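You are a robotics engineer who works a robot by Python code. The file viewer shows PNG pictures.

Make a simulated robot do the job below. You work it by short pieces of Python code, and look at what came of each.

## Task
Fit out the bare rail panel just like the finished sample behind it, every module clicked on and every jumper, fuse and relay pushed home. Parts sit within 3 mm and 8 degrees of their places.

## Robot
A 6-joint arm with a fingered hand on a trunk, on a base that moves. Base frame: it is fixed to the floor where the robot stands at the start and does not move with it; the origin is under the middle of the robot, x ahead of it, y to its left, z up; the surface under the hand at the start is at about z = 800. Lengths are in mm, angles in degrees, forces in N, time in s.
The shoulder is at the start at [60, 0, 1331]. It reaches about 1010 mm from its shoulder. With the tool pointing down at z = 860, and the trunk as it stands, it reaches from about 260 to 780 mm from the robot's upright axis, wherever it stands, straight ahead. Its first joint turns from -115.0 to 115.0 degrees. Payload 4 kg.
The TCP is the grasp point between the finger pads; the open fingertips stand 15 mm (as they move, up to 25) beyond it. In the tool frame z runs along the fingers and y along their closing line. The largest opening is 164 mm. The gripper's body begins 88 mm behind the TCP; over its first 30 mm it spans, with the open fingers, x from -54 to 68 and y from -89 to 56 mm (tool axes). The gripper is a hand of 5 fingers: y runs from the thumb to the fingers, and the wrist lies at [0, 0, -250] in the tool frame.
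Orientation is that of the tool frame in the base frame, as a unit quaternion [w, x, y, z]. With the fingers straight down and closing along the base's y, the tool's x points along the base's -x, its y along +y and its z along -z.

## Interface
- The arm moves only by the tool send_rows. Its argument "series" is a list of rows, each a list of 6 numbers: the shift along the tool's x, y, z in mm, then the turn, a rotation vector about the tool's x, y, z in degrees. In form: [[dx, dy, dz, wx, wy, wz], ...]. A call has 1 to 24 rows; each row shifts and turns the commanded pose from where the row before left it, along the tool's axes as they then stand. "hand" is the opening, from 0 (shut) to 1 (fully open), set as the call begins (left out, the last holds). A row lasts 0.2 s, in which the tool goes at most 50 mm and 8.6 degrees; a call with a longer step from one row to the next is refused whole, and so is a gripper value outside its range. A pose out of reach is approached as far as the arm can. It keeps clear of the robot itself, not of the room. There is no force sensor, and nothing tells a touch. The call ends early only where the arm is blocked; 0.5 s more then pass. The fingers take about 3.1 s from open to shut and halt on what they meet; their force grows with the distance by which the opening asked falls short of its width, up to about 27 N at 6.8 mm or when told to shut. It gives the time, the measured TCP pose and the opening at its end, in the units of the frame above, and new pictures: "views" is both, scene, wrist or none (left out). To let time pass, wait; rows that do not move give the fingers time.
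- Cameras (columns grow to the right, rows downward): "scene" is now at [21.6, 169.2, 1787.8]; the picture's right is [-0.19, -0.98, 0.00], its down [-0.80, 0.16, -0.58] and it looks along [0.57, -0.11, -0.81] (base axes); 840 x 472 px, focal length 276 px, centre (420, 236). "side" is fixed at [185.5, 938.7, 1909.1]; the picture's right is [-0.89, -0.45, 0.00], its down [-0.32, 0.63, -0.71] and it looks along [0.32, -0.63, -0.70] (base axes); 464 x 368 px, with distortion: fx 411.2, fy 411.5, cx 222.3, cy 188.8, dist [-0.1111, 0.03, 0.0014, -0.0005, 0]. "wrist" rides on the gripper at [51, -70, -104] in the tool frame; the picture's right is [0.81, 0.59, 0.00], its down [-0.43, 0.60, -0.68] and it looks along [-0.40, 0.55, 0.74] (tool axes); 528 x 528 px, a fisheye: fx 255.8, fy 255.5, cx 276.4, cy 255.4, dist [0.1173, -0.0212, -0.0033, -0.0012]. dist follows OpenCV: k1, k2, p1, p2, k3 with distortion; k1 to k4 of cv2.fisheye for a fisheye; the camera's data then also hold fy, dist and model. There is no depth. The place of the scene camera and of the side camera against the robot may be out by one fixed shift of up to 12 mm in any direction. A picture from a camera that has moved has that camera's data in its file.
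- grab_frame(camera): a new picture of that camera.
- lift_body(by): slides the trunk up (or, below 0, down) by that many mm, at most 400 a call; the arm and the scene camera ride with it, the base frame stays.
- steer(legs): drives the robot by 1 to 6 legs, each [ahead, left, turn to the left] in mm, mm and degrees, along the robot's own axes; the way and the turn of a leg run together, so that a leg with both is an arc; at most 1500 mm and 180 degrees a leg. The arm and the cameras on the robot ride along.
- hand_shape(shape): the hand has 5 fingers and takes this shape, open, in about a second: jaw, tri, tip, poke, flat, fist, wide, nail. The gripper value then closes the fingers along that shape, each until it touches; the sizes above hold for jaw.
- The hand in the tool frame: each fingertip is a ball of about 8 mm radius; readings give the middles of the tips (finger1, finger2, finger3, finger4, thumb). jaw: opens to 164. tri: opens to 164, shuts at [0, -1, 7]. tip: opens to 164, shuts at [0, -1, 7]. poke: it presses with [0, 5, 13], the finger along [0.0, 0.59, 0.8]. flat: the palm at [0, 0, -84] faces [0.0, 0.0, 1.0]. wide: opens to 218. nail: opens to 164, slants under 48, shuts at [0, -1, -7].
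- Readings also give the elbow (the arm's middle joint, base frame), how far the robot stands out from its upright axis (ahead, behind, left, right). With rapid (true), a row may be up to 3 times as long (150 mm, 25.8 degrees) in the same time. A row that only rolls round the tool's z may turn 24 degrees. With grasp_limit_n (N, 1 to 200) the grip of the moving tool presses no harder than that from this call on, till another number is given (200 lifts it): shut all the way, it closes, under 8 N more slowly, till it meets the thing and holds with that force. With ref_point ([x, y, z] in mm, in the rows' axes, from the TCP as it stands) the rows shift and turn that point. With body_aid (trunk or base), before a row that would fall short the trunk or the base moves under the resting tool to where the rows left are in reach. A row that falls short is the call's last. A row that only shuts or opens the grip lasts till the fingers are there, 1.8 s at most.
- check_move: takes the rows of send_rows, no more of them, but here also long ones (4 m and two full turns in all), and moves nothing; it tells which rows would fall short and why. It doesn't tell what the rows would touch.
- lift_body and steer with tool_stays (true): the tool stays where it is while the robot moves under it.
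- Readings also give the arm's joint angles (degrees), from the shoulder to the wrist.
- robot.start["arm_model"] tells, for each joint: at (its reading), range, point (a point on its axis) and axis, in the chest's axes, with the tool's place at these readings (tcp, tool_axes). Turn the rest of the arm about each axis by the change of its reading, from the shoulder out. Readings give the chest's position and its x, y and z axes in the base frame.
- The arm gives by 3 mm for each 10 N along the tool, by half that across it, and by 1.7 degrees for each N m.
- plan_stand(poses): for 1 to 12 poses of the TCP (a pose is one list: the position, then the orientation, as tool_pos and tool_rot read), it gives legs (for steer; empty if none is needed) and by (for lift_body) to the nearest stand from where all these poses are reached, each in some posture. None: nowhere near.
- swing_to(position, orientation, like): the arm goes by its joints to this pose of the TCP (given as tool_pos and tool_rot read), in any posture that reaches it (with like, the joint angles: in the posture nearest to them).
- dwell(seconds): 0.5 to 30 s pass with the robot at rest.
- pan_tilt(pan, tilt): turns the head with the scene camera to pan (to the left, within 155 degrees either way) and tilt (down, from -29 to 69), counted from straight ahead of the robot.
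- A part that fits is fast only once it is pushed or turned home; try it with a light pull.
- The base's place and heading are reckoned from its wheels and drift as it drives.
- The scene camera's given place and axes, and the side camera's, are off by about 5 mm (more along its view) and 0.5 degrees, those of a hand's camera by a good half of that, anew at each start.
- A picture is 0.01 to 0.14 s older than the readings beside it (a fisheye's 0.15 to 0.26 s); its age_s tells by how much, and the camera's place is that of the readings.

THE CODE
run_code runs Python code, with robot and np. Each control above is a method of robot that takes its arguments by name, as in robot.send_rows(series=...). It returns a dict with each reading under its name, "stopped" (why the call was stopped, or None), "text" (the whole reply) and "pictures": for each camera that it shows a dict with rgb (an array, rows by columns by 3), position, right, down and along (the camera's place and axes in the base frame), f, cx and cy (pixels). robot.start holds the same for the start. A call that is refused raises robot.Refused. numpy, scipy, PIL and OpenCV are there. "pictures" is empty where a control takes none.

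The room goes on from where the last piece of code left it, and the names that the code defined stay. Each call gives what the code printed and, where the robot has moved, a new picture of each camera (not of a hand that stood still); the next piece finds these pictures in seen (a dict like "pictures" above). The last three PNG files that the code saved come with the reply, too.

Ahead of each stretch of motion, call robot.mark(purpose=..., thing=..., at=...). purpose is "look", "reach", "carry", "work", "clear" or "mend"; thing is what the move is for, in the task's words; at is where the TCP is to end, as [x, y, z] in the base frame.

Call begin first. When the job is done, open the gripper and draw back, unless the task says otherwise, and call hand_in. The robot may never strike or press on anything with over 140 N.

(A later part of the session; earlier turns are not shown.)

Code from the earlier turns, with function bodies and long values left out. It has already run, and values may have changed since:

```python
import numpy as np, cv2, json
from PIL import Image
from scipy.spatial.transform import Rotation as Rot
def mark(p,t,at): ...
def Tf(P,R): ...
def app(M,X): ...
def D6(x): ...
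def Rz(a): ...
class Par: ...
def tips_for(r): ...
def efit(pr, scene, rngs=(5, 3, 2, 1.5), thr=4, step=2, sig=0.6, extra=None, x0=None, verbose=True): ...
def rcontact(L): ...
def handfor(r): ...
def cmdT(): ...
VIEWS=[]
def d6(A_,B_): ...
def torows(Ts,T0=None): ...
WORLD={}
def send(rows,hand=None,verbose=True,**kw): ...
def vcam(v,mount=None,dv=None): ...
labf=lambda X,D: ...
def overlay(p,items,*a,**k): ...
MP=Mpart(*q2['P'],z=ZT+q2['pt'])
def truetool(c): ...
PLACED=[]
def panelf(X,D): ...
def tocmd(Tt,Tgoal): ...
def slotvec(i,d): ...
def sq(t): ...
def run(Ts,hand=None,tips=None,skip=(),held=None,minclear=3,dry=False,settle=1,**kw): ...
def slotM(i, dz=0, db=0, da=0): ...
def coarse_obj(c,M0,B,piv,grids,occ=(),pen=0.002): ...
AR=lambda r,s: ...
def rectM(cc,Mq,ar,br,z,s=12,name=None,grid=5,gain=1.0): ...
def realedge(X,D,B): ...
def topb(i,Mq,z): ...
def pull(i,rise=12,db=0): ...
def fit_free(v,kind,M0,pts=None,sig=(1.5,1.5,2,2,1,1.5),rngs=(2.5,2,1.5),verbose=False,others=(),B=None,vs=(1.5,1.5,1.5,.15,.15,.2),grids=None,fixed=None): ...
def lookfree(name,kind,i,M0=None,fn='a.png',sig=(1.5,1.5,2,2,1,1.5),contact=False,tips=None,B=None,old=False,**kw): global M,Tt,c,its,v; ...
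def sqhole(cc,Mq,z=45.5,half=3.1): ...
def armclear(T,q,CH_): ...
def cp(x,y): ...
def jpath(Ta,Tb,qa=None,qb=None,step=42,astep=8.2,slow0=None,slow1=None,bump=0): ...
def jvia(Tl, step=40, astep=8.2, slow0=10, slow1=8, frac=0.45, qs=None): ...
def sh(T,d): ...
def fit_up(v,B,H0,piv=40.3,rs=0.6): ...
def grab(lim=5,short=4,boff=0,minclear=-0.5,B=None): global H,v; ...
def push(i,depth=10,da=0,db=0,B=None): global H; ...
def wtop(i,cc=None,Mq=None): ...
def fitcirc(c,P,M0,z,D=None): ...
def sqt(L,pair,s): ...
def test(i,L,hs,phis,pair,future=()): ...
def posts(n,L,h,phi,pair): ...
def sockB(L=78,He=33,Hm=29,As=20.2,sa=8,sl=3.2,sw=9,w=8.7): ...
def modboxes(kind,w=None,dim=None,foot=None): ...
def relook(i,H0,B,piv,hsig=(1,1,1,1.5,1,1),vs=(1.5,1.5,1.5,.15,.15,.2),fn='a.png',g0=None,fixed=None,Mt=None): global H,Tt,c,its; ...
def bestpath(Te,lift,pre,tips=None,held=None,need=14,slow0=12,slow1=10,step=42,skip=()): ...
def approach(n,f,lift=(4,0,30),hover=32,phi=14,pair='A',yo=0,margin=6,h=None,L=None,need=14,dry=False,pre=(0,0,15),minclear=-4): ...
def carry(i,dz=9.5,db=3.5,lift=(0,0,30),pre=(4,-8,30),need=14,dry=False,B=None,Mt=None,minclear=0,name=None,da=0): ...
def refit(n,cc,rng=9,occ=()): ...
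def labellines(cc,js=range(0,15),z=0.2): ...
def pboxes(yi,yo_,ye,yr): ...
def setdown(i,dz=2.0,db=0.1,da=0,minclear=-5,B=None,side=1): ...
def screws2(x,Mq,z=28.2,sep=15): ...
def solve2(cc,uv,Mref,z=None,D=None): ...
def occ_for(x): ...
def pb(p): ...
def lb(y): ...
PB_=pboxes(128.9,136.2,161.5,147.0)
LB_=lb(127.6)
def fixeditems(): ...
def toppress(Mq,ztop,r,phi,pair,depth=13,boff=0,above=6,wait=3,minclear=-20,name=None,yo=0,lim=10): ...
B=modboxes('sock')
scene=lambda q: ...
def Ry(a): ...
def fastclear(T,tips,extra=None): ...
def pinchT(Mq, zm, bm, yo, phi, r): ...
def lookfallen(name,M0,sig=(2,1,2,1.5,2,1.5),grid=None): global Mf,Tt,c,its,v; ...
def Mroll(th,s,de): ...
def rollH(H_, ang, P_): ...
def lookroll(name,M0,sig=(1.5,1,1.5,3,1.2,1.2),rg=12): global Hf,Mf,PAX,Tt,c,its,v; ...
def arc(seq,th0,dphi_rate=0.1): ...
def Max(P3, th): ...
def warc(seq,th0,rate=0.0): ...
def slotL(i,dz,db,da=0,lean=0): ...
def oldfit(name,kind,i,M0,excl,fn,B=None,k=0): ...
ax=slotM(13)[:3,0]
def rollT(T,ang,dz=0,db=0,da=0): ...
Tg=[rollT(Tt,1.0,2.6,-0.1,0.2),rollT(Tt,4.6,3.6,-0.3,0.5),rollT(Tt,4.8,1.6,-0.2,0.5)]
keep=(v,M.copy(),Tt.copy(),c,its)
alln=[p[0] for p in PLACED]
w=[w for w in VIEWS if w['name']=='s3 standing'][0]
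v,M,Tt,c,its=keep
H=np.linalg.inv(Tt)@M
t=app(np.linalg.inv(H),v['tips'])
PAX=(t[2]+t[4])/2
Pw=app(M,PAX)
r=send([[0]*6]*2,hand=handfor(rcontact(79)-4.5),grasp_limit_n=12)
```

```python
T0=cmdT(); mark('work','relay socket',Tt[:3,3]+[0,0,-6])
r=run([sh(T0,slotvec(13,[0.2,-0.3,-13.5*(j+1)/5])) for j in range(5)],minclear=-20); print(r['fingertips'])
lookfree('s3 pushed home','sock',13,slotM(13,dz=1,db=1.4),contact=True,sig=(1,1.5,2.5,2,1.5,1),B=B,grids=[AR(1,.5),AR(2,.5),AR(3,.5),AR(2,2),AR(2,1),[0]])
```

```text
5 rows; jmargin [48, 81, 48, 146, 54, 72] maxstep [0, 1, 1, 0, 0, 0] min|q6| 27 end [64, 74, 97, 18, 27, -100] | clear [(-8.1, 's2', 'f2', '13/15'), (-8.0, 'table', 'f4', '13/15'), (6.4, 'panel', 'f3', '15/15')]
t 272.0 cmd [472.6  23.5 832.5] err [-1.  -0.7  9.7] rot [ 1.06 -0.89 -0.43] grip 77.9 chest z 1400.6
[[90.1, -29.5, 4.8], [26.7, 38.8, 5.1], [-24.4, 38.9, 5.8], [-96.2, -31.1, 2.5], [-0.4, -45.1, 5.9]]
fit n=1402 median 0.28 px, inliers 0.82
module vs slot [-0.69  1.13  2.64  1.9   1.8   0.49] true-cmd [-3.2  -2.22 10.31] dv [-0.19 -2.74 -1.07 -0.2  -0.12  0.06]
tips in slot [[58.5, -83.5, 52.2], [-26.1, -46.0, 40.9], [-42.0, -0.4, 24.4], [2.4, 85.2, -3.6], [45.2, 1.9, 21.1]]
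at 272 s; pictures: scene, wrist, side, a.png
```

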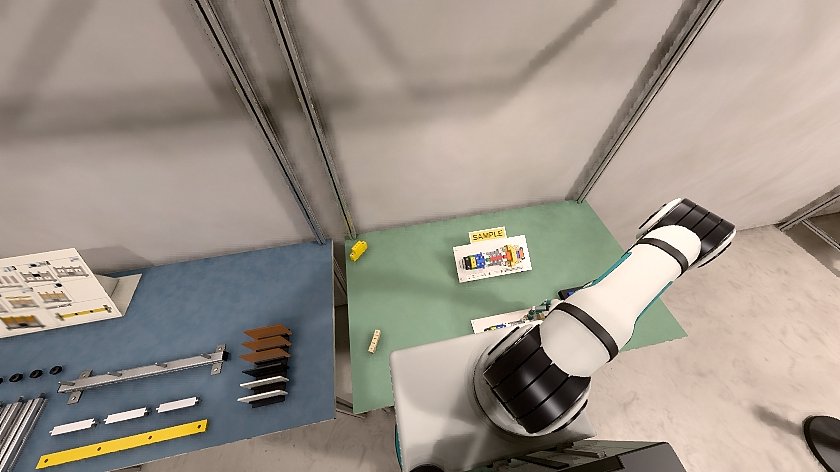

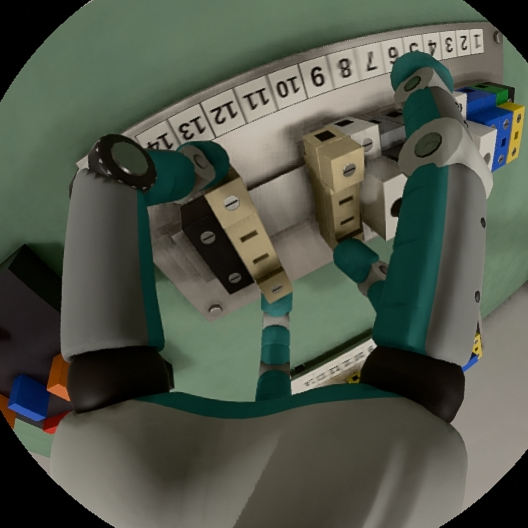

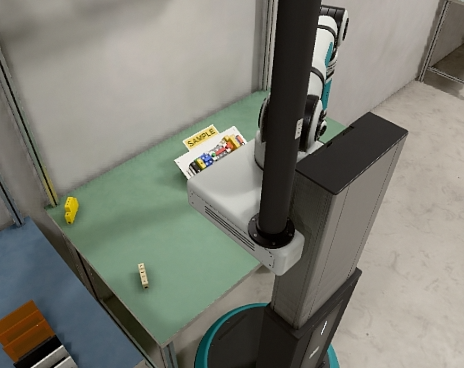

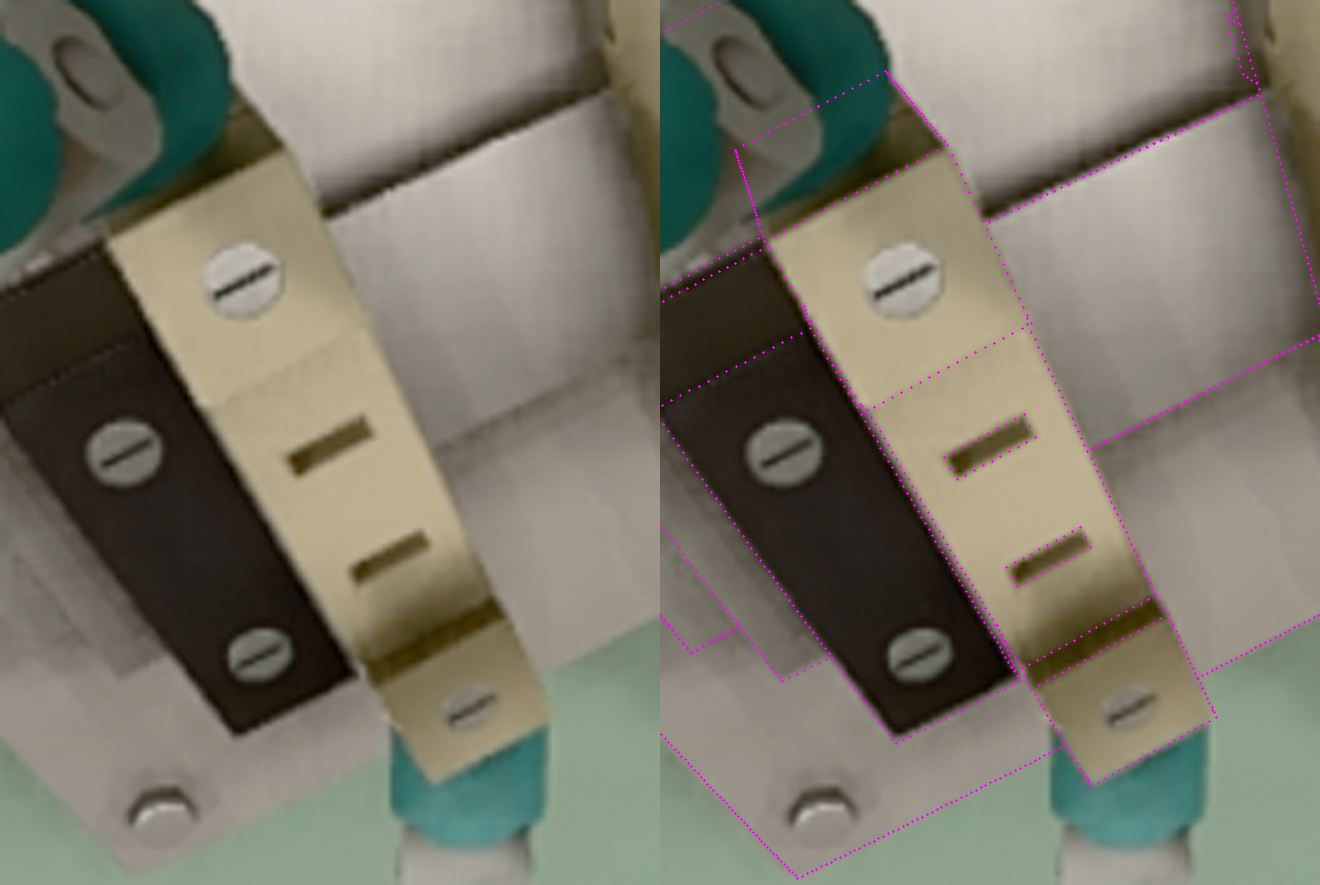

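```python
keep=(v,M.copy(),Tt.copy(),c,its)
oldfit('k2 eased','clamp',14,slotM(14,dz=1,db=1),('k2',),'b.png')
oldfit('k2 after press','clamp',14,slotM(14,dz=1,db=1),('k2',),'b.png')
def multi(w,objs,fn=None,bx=None,vs=(1.5,1.5,1.5,.15,.15,.2),s=4,x0v=None):
    # objs: name,(M0,B),sig ; all others fixed
    nm=[o[0] for o in objs]; fx=[(MP,PB_,panelf),(MP,LB_,labf)]+[(p[2],p[3]) for p in PLACED if p[0] not in nm]
    pr=Par(); pr.add('v',np.zeros(6),vs)
    for o in objs: pr.add(o[0],np.zeros(6),o[2])
    sc=lambda q:[(vcam(w,dv=q['v']),[(o[1][0]@D6(q[o[0]]),o[1][1]) for o in objs]+fx,[])]
    q=efit(pr,sc,(2.5,2,1.5),thr=2.5,step=2,x0=np.r_[w['dv'] if x0v is None else x0v,np.zeros(6*len(objs))]); c_,its_,_=sc(q)[0]
    if fn: overlay(c_,its_,fn,s,bx=bx,gamma=0.7,both=False)
    return q,[x[0] for x in its_[:len(objs)]],c_
for nm_ in ['s3 leaned','s3 pushed home']:
    w=[w for w in VIEWS if w['name']==nm_][0]; M0=M if nm_!='s3 leaned' else slotM(13,dz=4.4,db=1.4,da=-.3)
    q,Ms,c_=multi(w,[('s3',(M0,B),(1,1,2,2,1.5,1)),('k2',WORLD['k2'],(.5,1,2,1,1,.5)),('s2',WORLD['s2'],(.5,1,2,1,1,.5))],'a.png',(130,60,430,340))
    print(nm_,[d6(slotM(i),m).round(2).tolist() for i,m in zip((13,14,10),Ms)],q['v'].round(2))
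```

```text
fit n=1010 median 0.23 px, inliers 0.89
k2 eased [ 1.34  0.57  0.77 -0.5  -1.03 -0.01] tips [[61.0, -88.2, 36.1], [-16.2, -36.0, 28.9], [-31.2, -1.8, 25.2], [-1.1, 87.5, 20.3], [34.5, 1.8, 24.1]]
fit n=996 median 0.23 px, inliers 0.89
k2 after press [ 1.67  0.54  0.82  0.43 -0.68 -0.07] tips [[76.6, -102.1, 65.7], [-19.7, -43.4, 43.5], [-35.2, 1.3, 37.9], [-0.7, 109.6, 44.5], [40.5, 3.2, 37.9]]
fit n=1828 median 0.25 px, inliers 0.90
s3 leaned [[-0.33, 1.58, 4.35, 0.43, 0.47, -0.31], [-0.52, 0.85, -1.8, -0.66, -1.26, 0.04], [-0.54, -0.69, -0.16, -0.28, -2.53, -0.49]] [ 0.1  -2.78 -0.84 -0.26 -0.23 -0.03]
fit n=1737 median 0.25 px, inliers 0.86
s3 pushed home [[-1.03, 0.9, 2.41, 1.84, 1.99, 0.51], [-0.43, 0.65, -1.02, 0.1, -0.41, 0.13], [-0.84, -0.13, -0.61, 0.92, 0.36, -0.37]] [ 0.   -2.64 -1.06 -0.13 -0.16  0.09]
at 272 s; pictures: b.png, a.png
```

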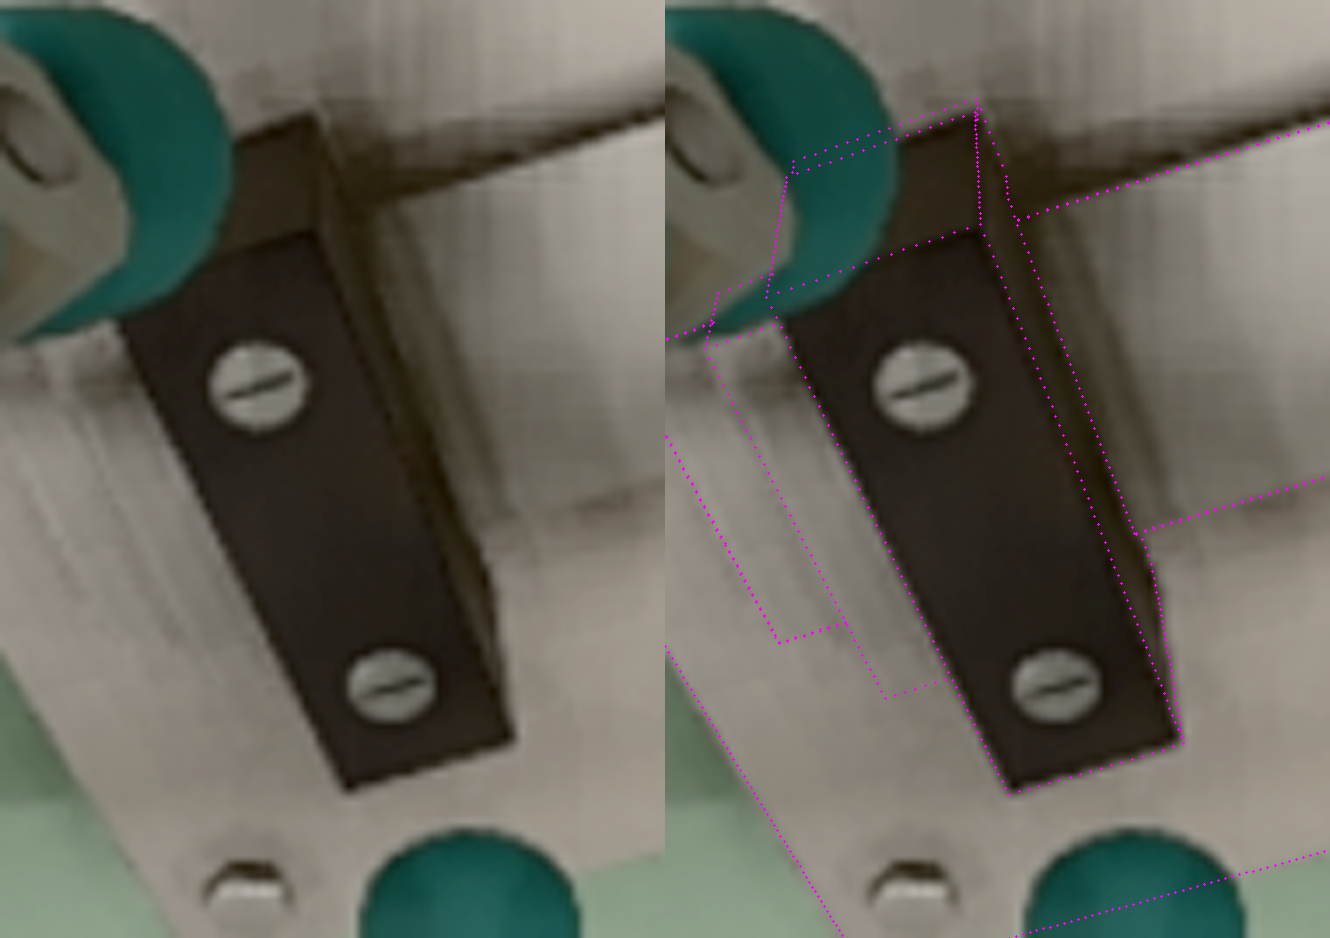

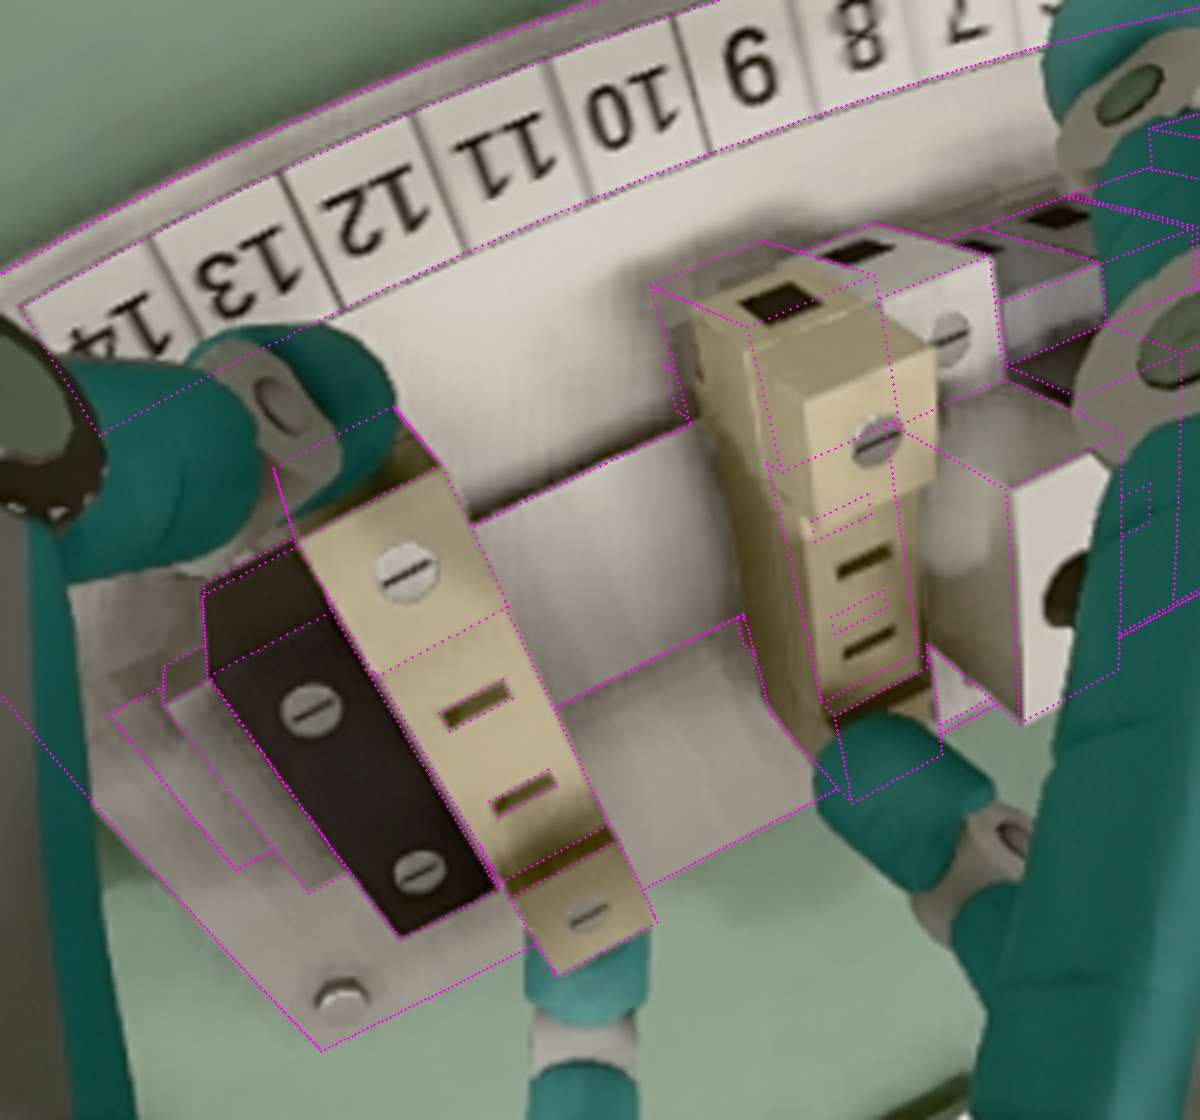

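```python
w=VIEWS[-1]; c_=vcam(w,dv=w['dv']); Ms2=WORLD['s2'][0]
M2,g=coarse_obj(c_,Ms2,B,np.array([-17.5,0,5.]),[AR(4,1),AR(2,1),AR(3,1),AR(4,2),-np.arange(0,16,1.),[0]],occ=[(M,B)],pen=0.0002); print(g)
q,Ms,c_=multi(w,[('s3',(M,B),(1,1,2,2,1.5,1)),('k2',WORLD['k2'],(.5,1,1,1,1,.5)),('s2',(M2,B),(1.5,1.5,2,2,2,1))],'a.png',(130,60,430,340))
print([d6(slotM(i),m).round(2).tolist() for i,m in zip((13,14,10),Ms)],q['v'].round(2))
for i,m in((13,Ms[0]),(10,Ms[2])): print(i,app(np.linalg.inv(slotM(i))@m,[[-17.5,0,5],[17.5,0,5]]).round(1).tolist())
print('tips in s2',app(np.linalg.inv(Ms[2])@truetool(c_),w['tips']).round(1).tolist())
```

```text
[  0.   0.   0.   0. -11.   0.]
fit n=1797 median 0.23 px, inliers 0.89
[[-1.05, 0.94, 2.38, 1.81, 2.01, 0.52], [-0.4, 0.68, -0.99, 0.09, -0.41, 0.13], [-0.46, -0.85, 2.54, -0.23, -10.46, -0.46]] [-0.05 -2.65 -1.06 -0.14 -0.15  0.08]
13 [[-18.4, 0.6, 8.0], [16.6, 0.9, 6.8]]
10 [[-18.6, -0.7, 4.3], [15.8, -1.0, 10.6]]
tips in s2 [[67.1, -28.5, 38.0], [-18.4, 8.3, 42.4], [-37.3, 53.9, 29.3], [0.6, 139.9, -5.7], [47.9, 56.9, 10.4]]
at 272 s; pictures: a.png
```

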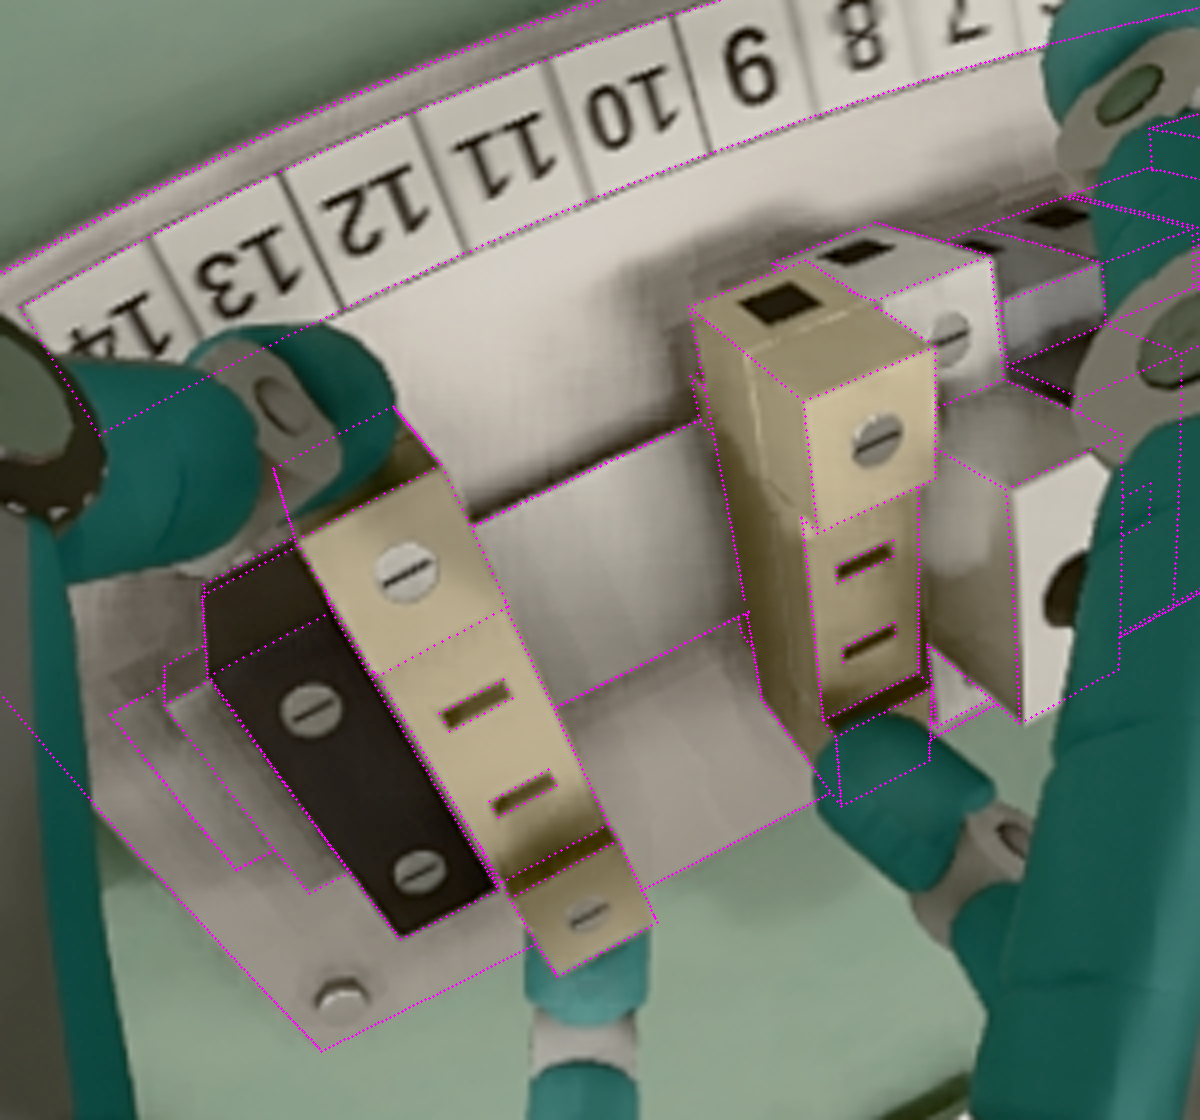

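```python
v,M,Tt,c,its=keep
Pw=app(slotM(13),[0,1,25.]); 
Tg=[rollT(Tt,0.5,4,0.2,0),rollT(Tt,1.2,8,0.7,0),rollT(Tt,3.2,11.2,1.2,0)]
mark('mend','relay socket',Tt[:3,3]+[0,0,2])
r=run([tocmd(Tt,T) for T in Tg],minclear=-20); print(r['fingertips'])
lookfree('s3 eased','sock',13,slotL(13,3.5,0.8,0,1),sig=(1.5,1.5,2.5,3,2,1.5),B=B,grids=[AR(2,.5),AR(2,.5),AR(3,.5),AR(4,2),AR(2,1),[0]],fixed=[(MP,PB_,panelf),(MP,LB_,labf)]+[(p[2],p[3]) for p in PLACED if p[0]!='s2'])
def both(w,M3,fn='a.png',bx=(130,60,430,340)):
    c_=vcam(w,dv=w['dv']); M2,g=coarse_obj(c_,WORLD['s2'][0],B,np.array([-17.5,0,5.]),[AR(2,1),AR(2,1),AR(3,1),AR(4,2),-np.arange(0,14,1.),[0]],occ=[(M3,B)],pen=0.0002)
    q,Ms,c_=multi(w,[('s3',(M3,B),(1,1,2,2,1.5,1)),('k2',WORLD['k2'],(.5,1,1,1,1,.5)),('s2',(M2,B),(1.5,1.5,2,2,2,1))],fn,bx)
    print([d6(slotM(i),m).round(2).tolist() for i,m in zip((13,14,10),Ms)],q['v'].round(2))
    for i,m in((13,Ms[0]),(10,Ms[2])): print(i,app(np.linalg.inv(slotM(i))@m,[[-17.5,0,5],[17.5,0,5]]).round(1).tolist())
    return Ms
Ms=both(v,M)
```

```text
3 rows; jmargin [47, 82, 50, 146, 49, 72] maxstep [1, 1, 1, 2, 3, 2] min|q6| 28 end [65, 73, 96, 18, 32, -100] | clear [(-8.0, 's2', 'f2', '1/9'), (-8.0, 'table', 'f4', '1/9'), (6.2, 'w1', 'f2', '1/9')]
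t 274.3 cmd [472.9  22.  844.3] err [-0.3  0.1 -0.6] rot [ 0.03  0.05 -0.05] grip 77.4 chest z 1400.1
[[103.7, -34.6, -4.1], [25.8, 36.2, 6.0], [-25.5, 40.6, 6.0], [-105.0, -33.9, -4.1], [0.2, -46.6, 5.8]]
fit n=1232 median 0.29 px, inliers 0.83
module vs slot [-0.55  1.08  2.73  0.49  0.74  0.48] true-cmd [-3.09 -1.08  0.44] dv [-0.23 -2.74 -0.57 -0.29 -0.25  0.07]
tips in slot [[67.4, -89.5, 69.8], [-24.2, -44.4, 42.2], [-44.2, -0.2, 25.0], [2.1, 95.1, -2.2], [46.6, 1.9, 23.4]]
fit n=1720 median 0.26 px, inliers 0.88
[[-0.63, 1.2, 2.64, 0.56, 0.78, 0.5], [-0.09, 0.53, -1.03, -0.63, -0.89, 0.14], [-0.61, -0.81, 1.35, -0.13, -8.05, -0.48]] [-0.33 -2.76 -0.59 -0.29 -0.2   0.04]
13 [[-18.1, 1.0, 7.9], [16.9, 1.3, 7.4]]
10 [[-18.6, -0.7, 3.8], [16.0, -0.9, 8.7]]
at 274 s; pictures: scene, wrist, side, a.png
```

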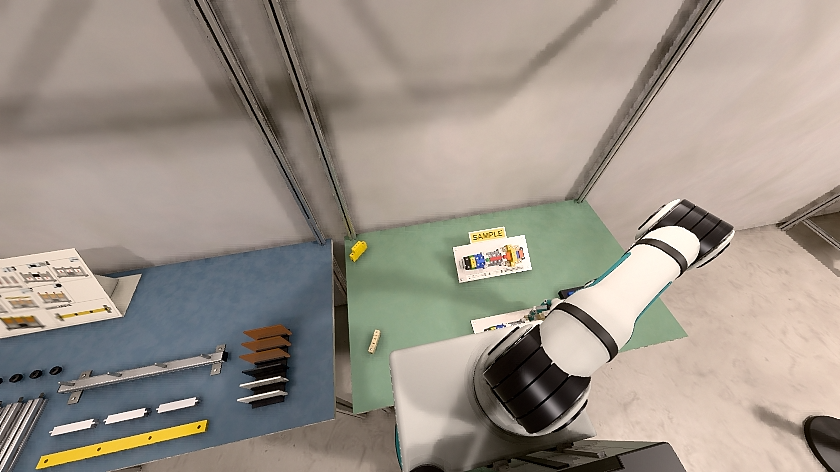

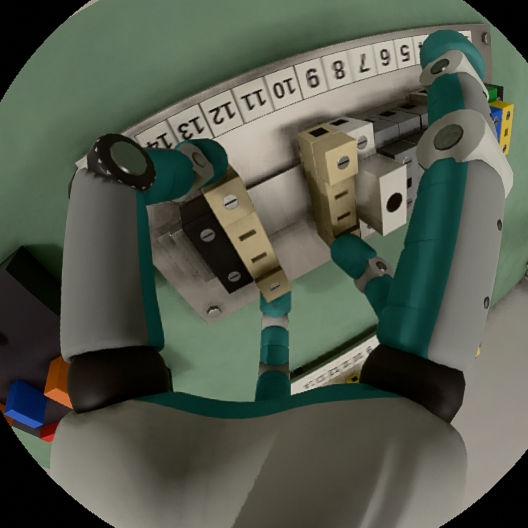

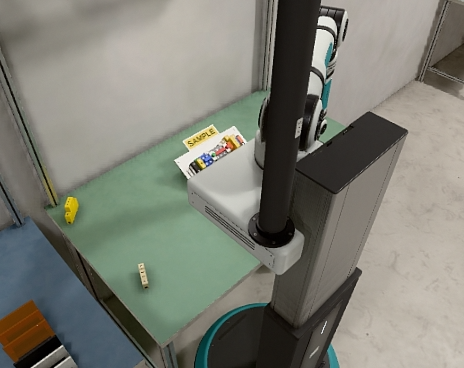

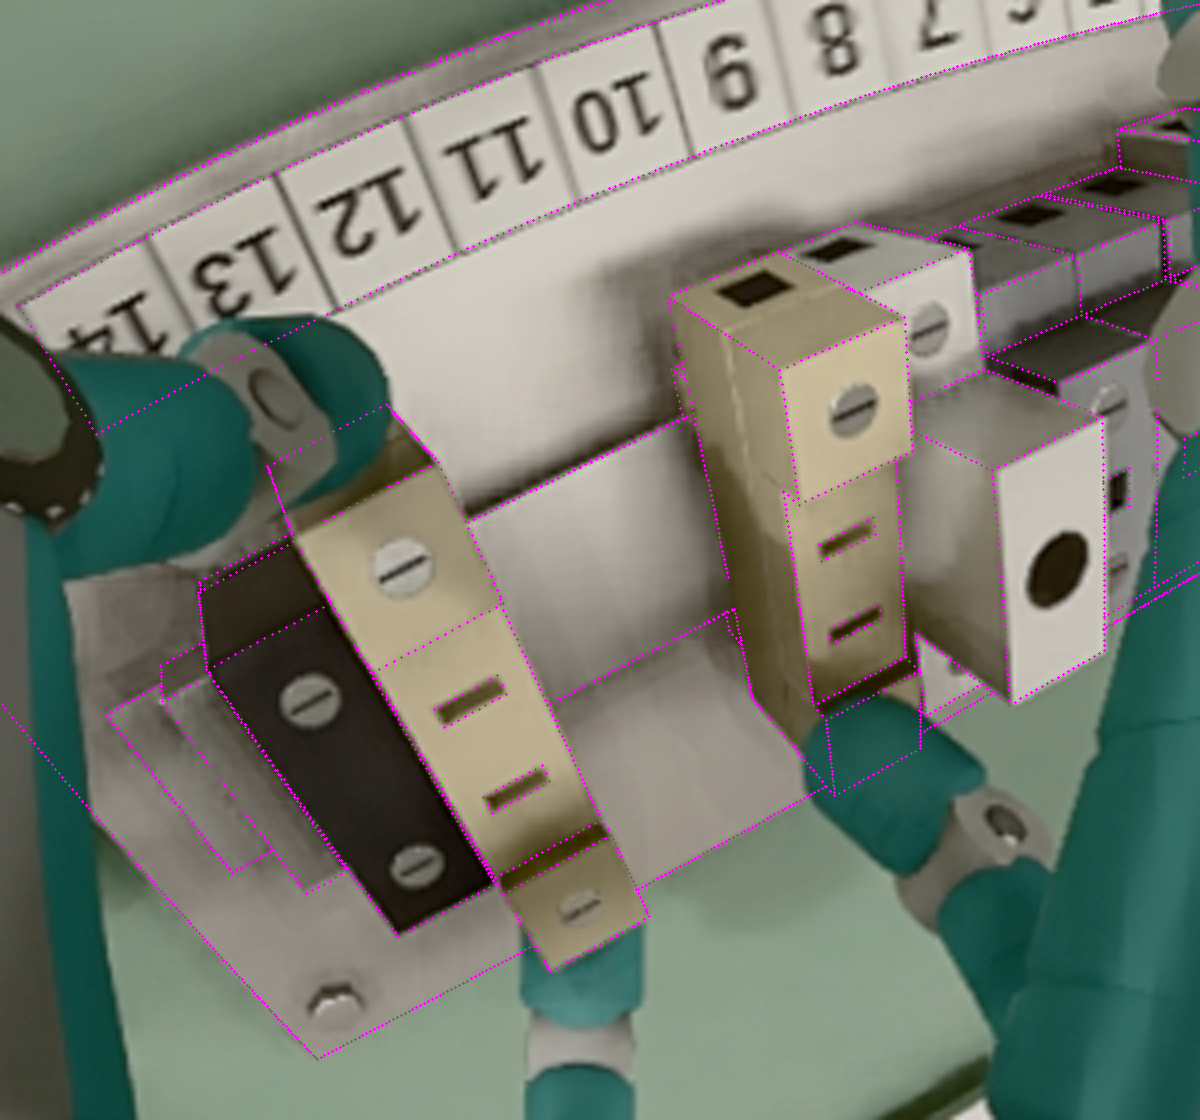

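```python
M=Ms[0]; Pw=app(M,[0,0,21.5])
Tg=[rollT(Tt,0,3,-0.2,0),rollT(Tt,0,6,-0.8,0.3)]
r=run([tocmd(Tt,T) for T in Tg],minclear=-20); print(r['fingertips'])
FX=lambda:[(MP,PB_,panelf),(MP,LB_,labf)]+[(p[2],p[3]) for p in PLACED if p[0]!='s2']
lookfree('s3 lifted 3','sock',13,slotL(13,6,0.3,0,1),sig=(1.5,1.5,2.5,3,2,1.5),B=B,grids=[AR(2,.5),AR(2,.5),AR(5,.5),AR(4,2),AR(2,1),[0]],fixed=FX())
Ms=both(v,M)
```

```text
2 rows; jmargin [47, 82, 50, 146, 49, 72] maxstep [0, 0, 1, 0, 0, 0] min|q6| 32 end [65, 72, 97, 18, 32, -100] | clear [(-0.1, 'table', 'f4', '1/6'), (2.0, 's2', 'f2', '1/6'), (10.8, 'k2', 'th', '1/6')]
t 275.4 cmd [472.6  22.8 850.3] err [-0.   0.7  0.5] rot [0.05 0.03 0.03] grip 77.0 chest z 1400.1
[[103.6, -32.2, -4.1], [27.0, 35.8, 5.2], [-27.3, 41.4, 7.3], [-103.9, -33.2, -3.1], [-0.2, -47.2, 6.8]]
fit n=1297 median 0.28 px, inliers 0.88
module vs slot [-1.3   0.31  6.41  1.56  0.58  0.67] true-cmd [-2.99 -1.19 -0.44] dv [-0.57 -3.03 -0.22 -0.27 -0.2   0.07]
tips in slot [[65.3, -90.6, 75.4], [-23.2, -45.7, 48.5], [-45.4, -0.1, 28.4], [1.8, 92.8, 2.2], [47.2, 1.5, 27.3]]
fit n=1745 median 0.24 px, inliers 0.91
[[-1.37, 0.36, 6.38, 1.64, 0.64, 0.65], [0.08, 0.64, -0.98, -0.01, 0.09, -0.24], [-0.76, -0.82, 1.16, -0.19, -7.92, -0.57]] [-0.58 -3.03 -0.23 -0.26 -0.19  0.06]
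13 [[-18.8, 0.0, 11.6], [16.2, 0.4, 11.2]]
10 [[-18.8, -0.6, 3.7], [15.9, -1.0, 8.5]]
at 275 s; pictures: scene, wrist, side, a.png
```

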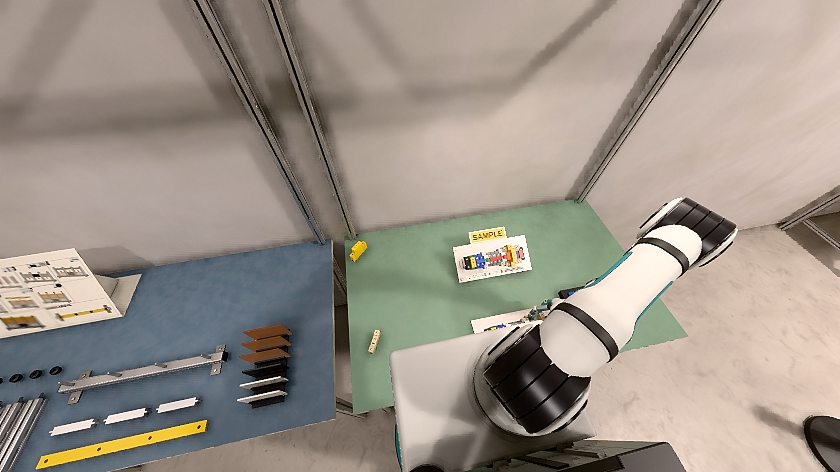

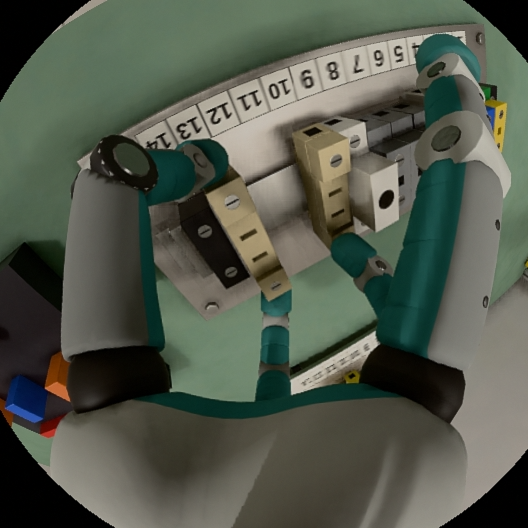

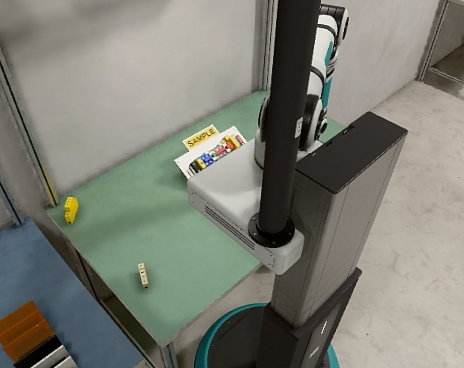

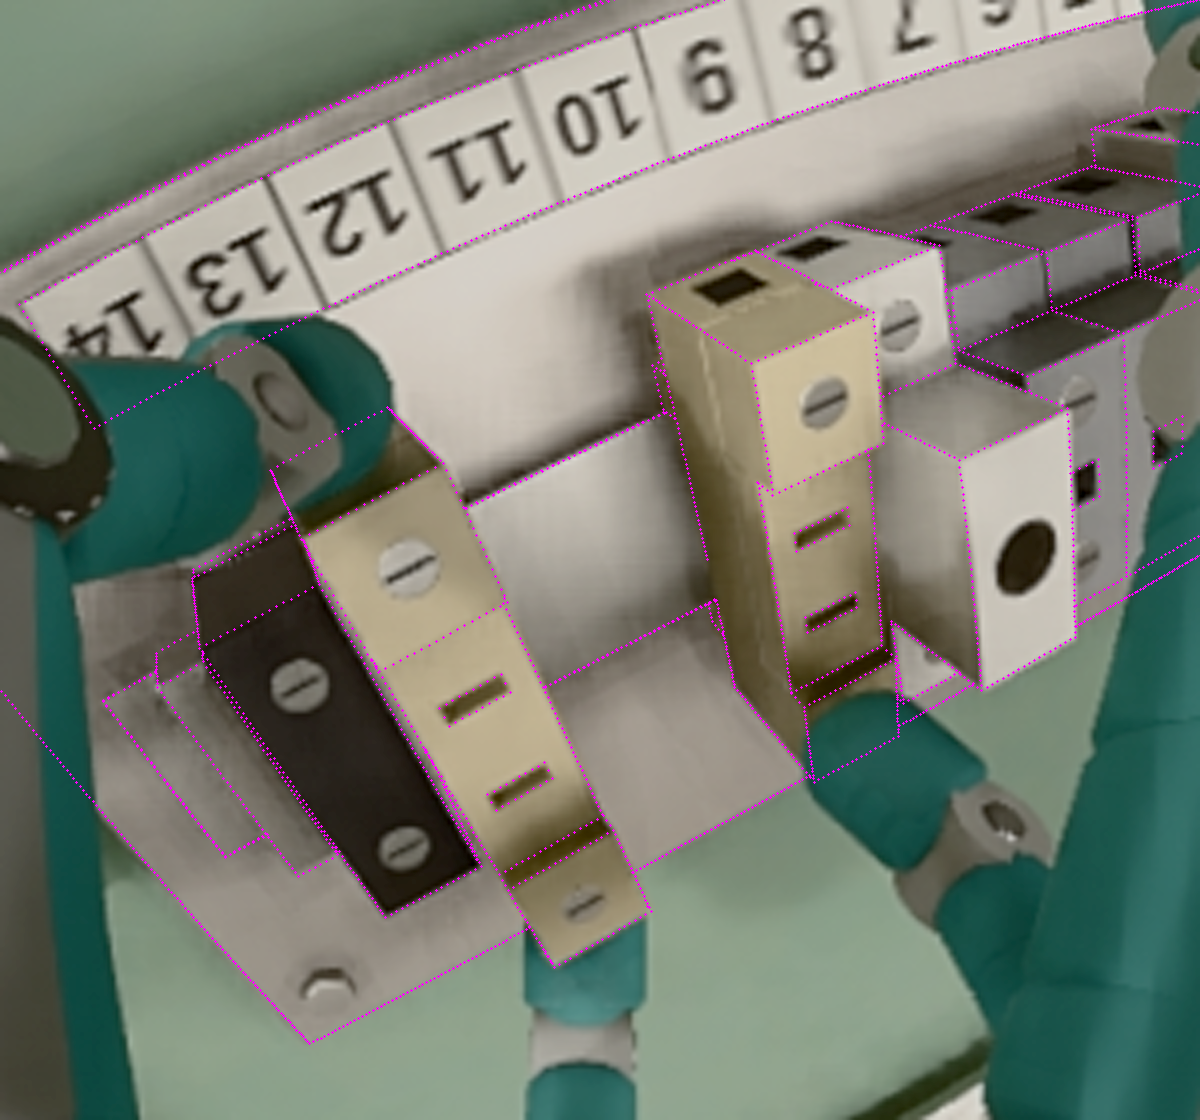

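```python
M=Ms[0]; Pw=app(M,[0,0,21.5])
def yawT(T,ang): return Tf(Pw,Rz(ang))@Tf(-Pw,np.eye(3))@T
T1=yawT(Tt,-0.5)
Tg=[rollT(T1,0,-1.6,-0.1,1.0),rollT(T1,0,-4.8,-0.1,1.0)]
Tcs=[tocmd(Tt,T) for T in Tg]+[tocmd(Tt,T) for T in(rollT(T1,0.3,-4.8,1.2,1.0),rollT(T1,0.6,-4.8,2.4,1.0))]
run(Tcs[:2],minclear=-20,settle=0)
r=run(Tcs[2:],minclear=-20,hand=handfor(rcontact(79)-4.5),grasp_limit_n=2); print(r['fingertips'])
lookfree('s3 leaned 2','sock',13,slotL(13,4,0.3,0,2),sig=(1.5,1.5,2.5,3,2,1.5),B=B,grids=[AR(2,.5),AR(2,.5),AR(3,.5),AR(4,2),AR(2,1),[0]],fixed=FX())
Ms=both(v,M)
```

```text
2 rows; jmargin [47, 82, 50, 146, 49, 72] maxstep [0, 1, 1, 0, 0, 0] min|q6| 32 end [65, 73, 96, 18, 32, -100] | clear [(-0.4, 'table', 'f4', '6/6'), (3.1, 's2', 'f2', '6/6'), (10.8, 'w1', 'f2', '6/6')]
t 276.3 cmd [471.7  23.  845.5] err [-0.3  0.5  0.4] rot [-0.01  0.01  0.11] grip 74.4 chest z 1400.1
2 rows; jmargin [47, 82, 51, 146, 48, 72] maxstep [0, 1, 1, 0, 1, 0] min|q6| 32 end [65, 73, 95, 18, 33, -100] | clear [(-2.0, 'table', 'f4', '6/6'), (1.5, 's2', 'f2', '1/6'), (11.0, 'k2', 'th', '6/6')]
t 277.0 cmd [471.7  20.3 845.6] err [0.  2.  0.2] rot [ 0.01 -0.03  0.03] grip 77.1 chest z 1400.1
[[105.7, -34.3, -4.6], [25.7, 35.8, 5.5], [-26.9, 41.4, 6.3], [-106.8, -35.1, -5.2], [1.3, -45.8, 6.9]]
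fit n=1193 median 0.28 px, inliers 0.86
module vs slot [-0.27  0.52  2.77 -1.43 -0.66 -0.01] true-cmd [-2.75  0.48 -0.55] dv [ 0.24 -2.77  0.56 -0.21 -0.39  0.01]
tips in slot [[68.1, -91.2, 71.9], [-23.2, -43.6, 43.2], [-44.5, 1.1, 24.6], [4.2, 97.3, -2.5], [47.1, 0.1, 23.0]]
fit n=1710 median 0.24 px, inliers 0.89
[[-0.3, 0.66, 2.73, -1.41, -0.65, 0.01], [-0.49, 0.64, -1.34, -0.85, -0.63, 0.37], [-0.75, -0.88, 1.34, -0.08, -7.9, -0.5]] [ 0.1  -2.79  0.56 -0.22 -0.33 -0.02]
13 [[-17.9, 0.8, 7.5], [17.1, 0.8, 7.9]]
10 [[-18.8, -0.7, 3.9], [15.9, -1.0, 8.7]]
at 277 s; pictures: scene, wrist, side, a.png
```

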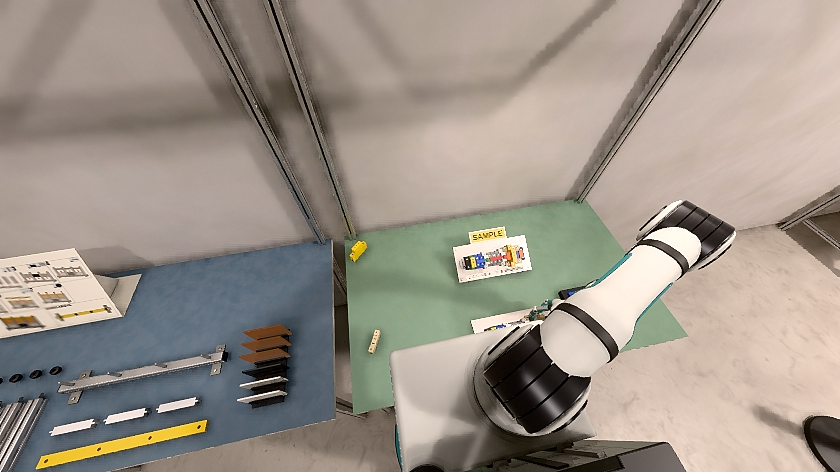

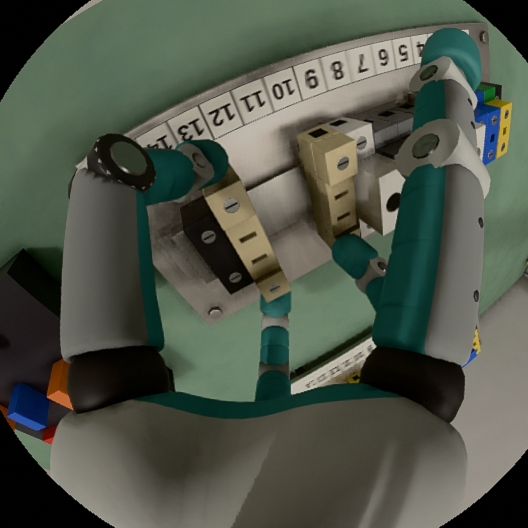

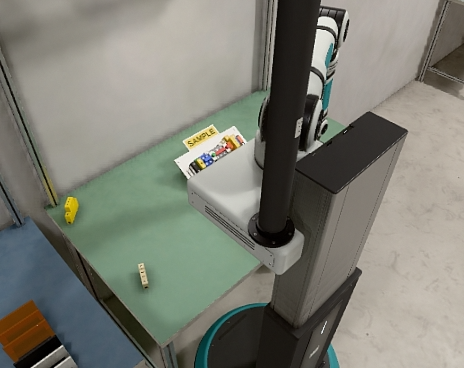

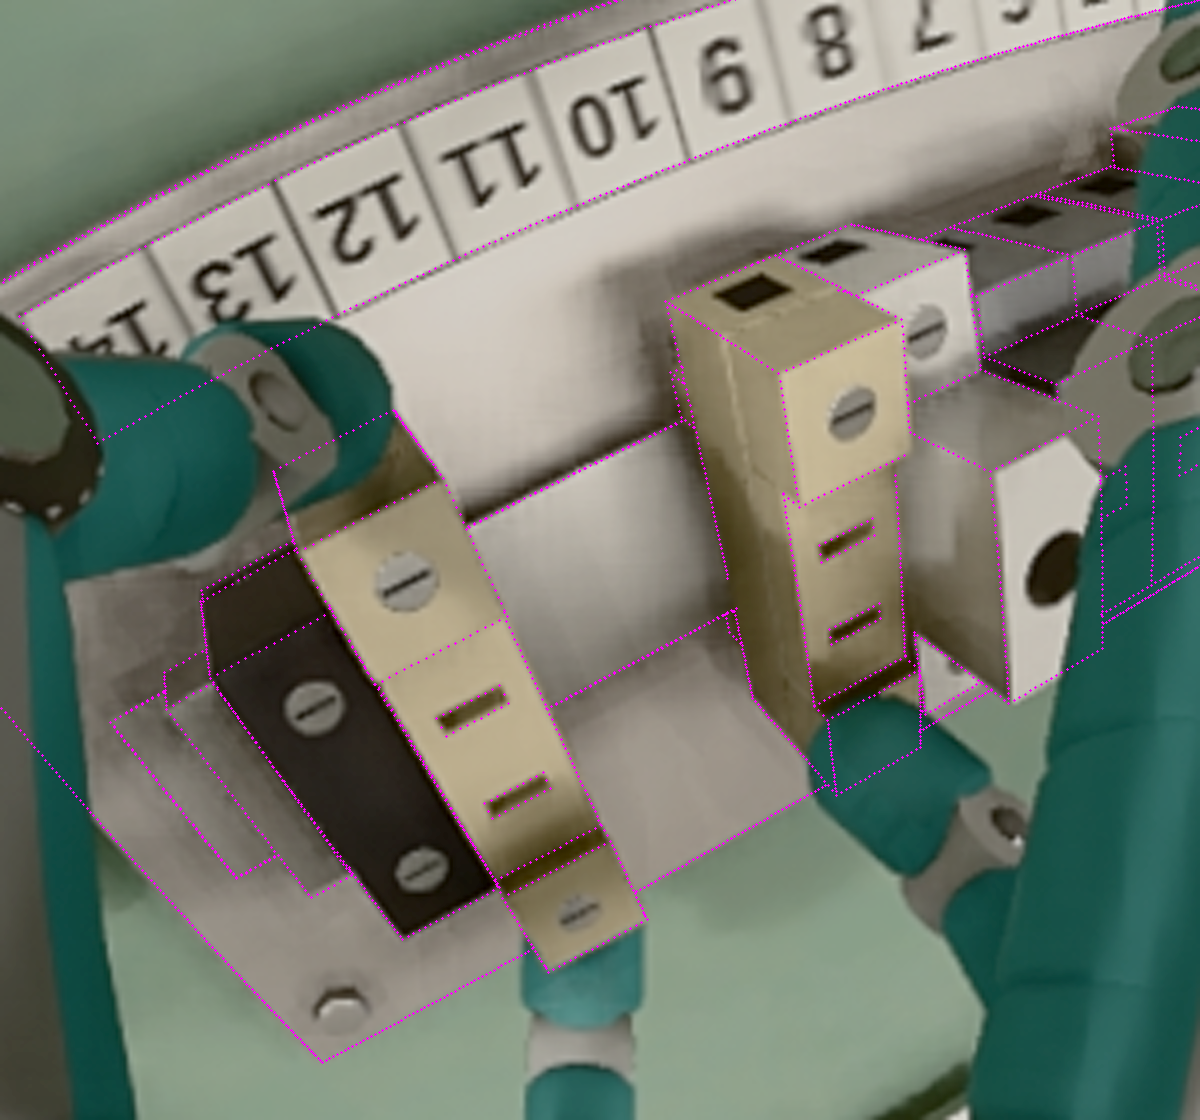

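```python
M=Ms[0]; mark('clear','relay socket',Tt[:3,3]+[0,0,25]); ro=rcontact(79)+6
T0=cmdT(); T1=sh(T0,slotvec(13,[0,0.7,0])); send(torows([T1]),verbose=False)
r=send([[0]*6]*2,hand=handfor(ro)); print(r['fingertips'])
Pw=app(M,[0,0,21.5])
Tg=[rollT(Tt,0,5,0.7,-0.6),rollT(Tt,-1.5,14,0.7,-1),rollT(Tt,-4,26,0.5,-1)]
T0i=T0@np.linalg.inv(Tt); r=run([T0i@T for T in Tg],minclear=-3,tips=tips_for(ro))
lookfree('s3 standing 2','sock',13,M,sig=(1.5,1.5,2.5,3,2,1.5),B=B,grids=[AR(2,.5),AR(2,.5),AR(3,.5),AR(4,2),AR(2,1),[0]],fixed=FX())
Ms=both(v,M)
```

```text
t 279.8 cmd [471.7  19.6 845.6] err [-0.7  0.1  0.4] rot [ 0.12 -0.06 -0.06] grip 96.6 chest z 1400.1
[[113.1, -37.3, -11.4], [33.5, 45.0, 7.1], [-33.1, 46.1, 6.7], [-111.8, -36.1, -8.9], [-0.2, -55.3, 7.1]]
3 rows; jmargin [47, 82, 45, 146, 48, 73] maxstep [1, 3, 4, 0, 3, 0] min|q6| 28 end [64, 68, 102, 18, 28, -99] | clear [(4.5, 'table', 'f4', '1/9'), (7.5, 's2', 'f2', '1/9'), (10.8, 'w1', 'f2', '1/9')]
t 281.0 cmd [472.8  20.4 870.8] err [-1.6  0.8 -0.1] rot [ 0.37  0.23 -0.04] grip 96.6 chest z 1400.1
fit n=1384 median 0.26 px, inliers 0.91
module vs slot [-0.52  0.83  2.05 -2.27 -0.72 -0.37] true-cmd [-2.8  -0.06  1.04] dv [ 0.17 -2.15 -0.94 -0.16 -0.19  0.06]
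tips in slot [[71.9, -96.6, 102.3], [-30.7, -53.8, 69.5], [-51.9, 6.4, 50.1], [2.8, 105.9, 33.0], [54.7, 5.2, 49.1]]
fit n=1921 median 0.24 px, inliers 0.94
[[-0.65, 0.84, 1.85, -2.36, -0.59, -0.37], [-0.05, 0.48, -0.75, -1.24, 0.21, 0.31], [-0.48, -0.69, 1.39, -0.43, -8.08, -0.45]] [ 0.16 -2.2  -0.92 -0.19 -0.2   0.06]
13 [[-18.2, 1.2, 6.7], [16.8, 0.9, 7.0]]
10 [[-18.5, -0.5, 3.9], [16.1, -0.8, 8.8]]
at 281 s; pictures: scene, wrist, side, a.png
```

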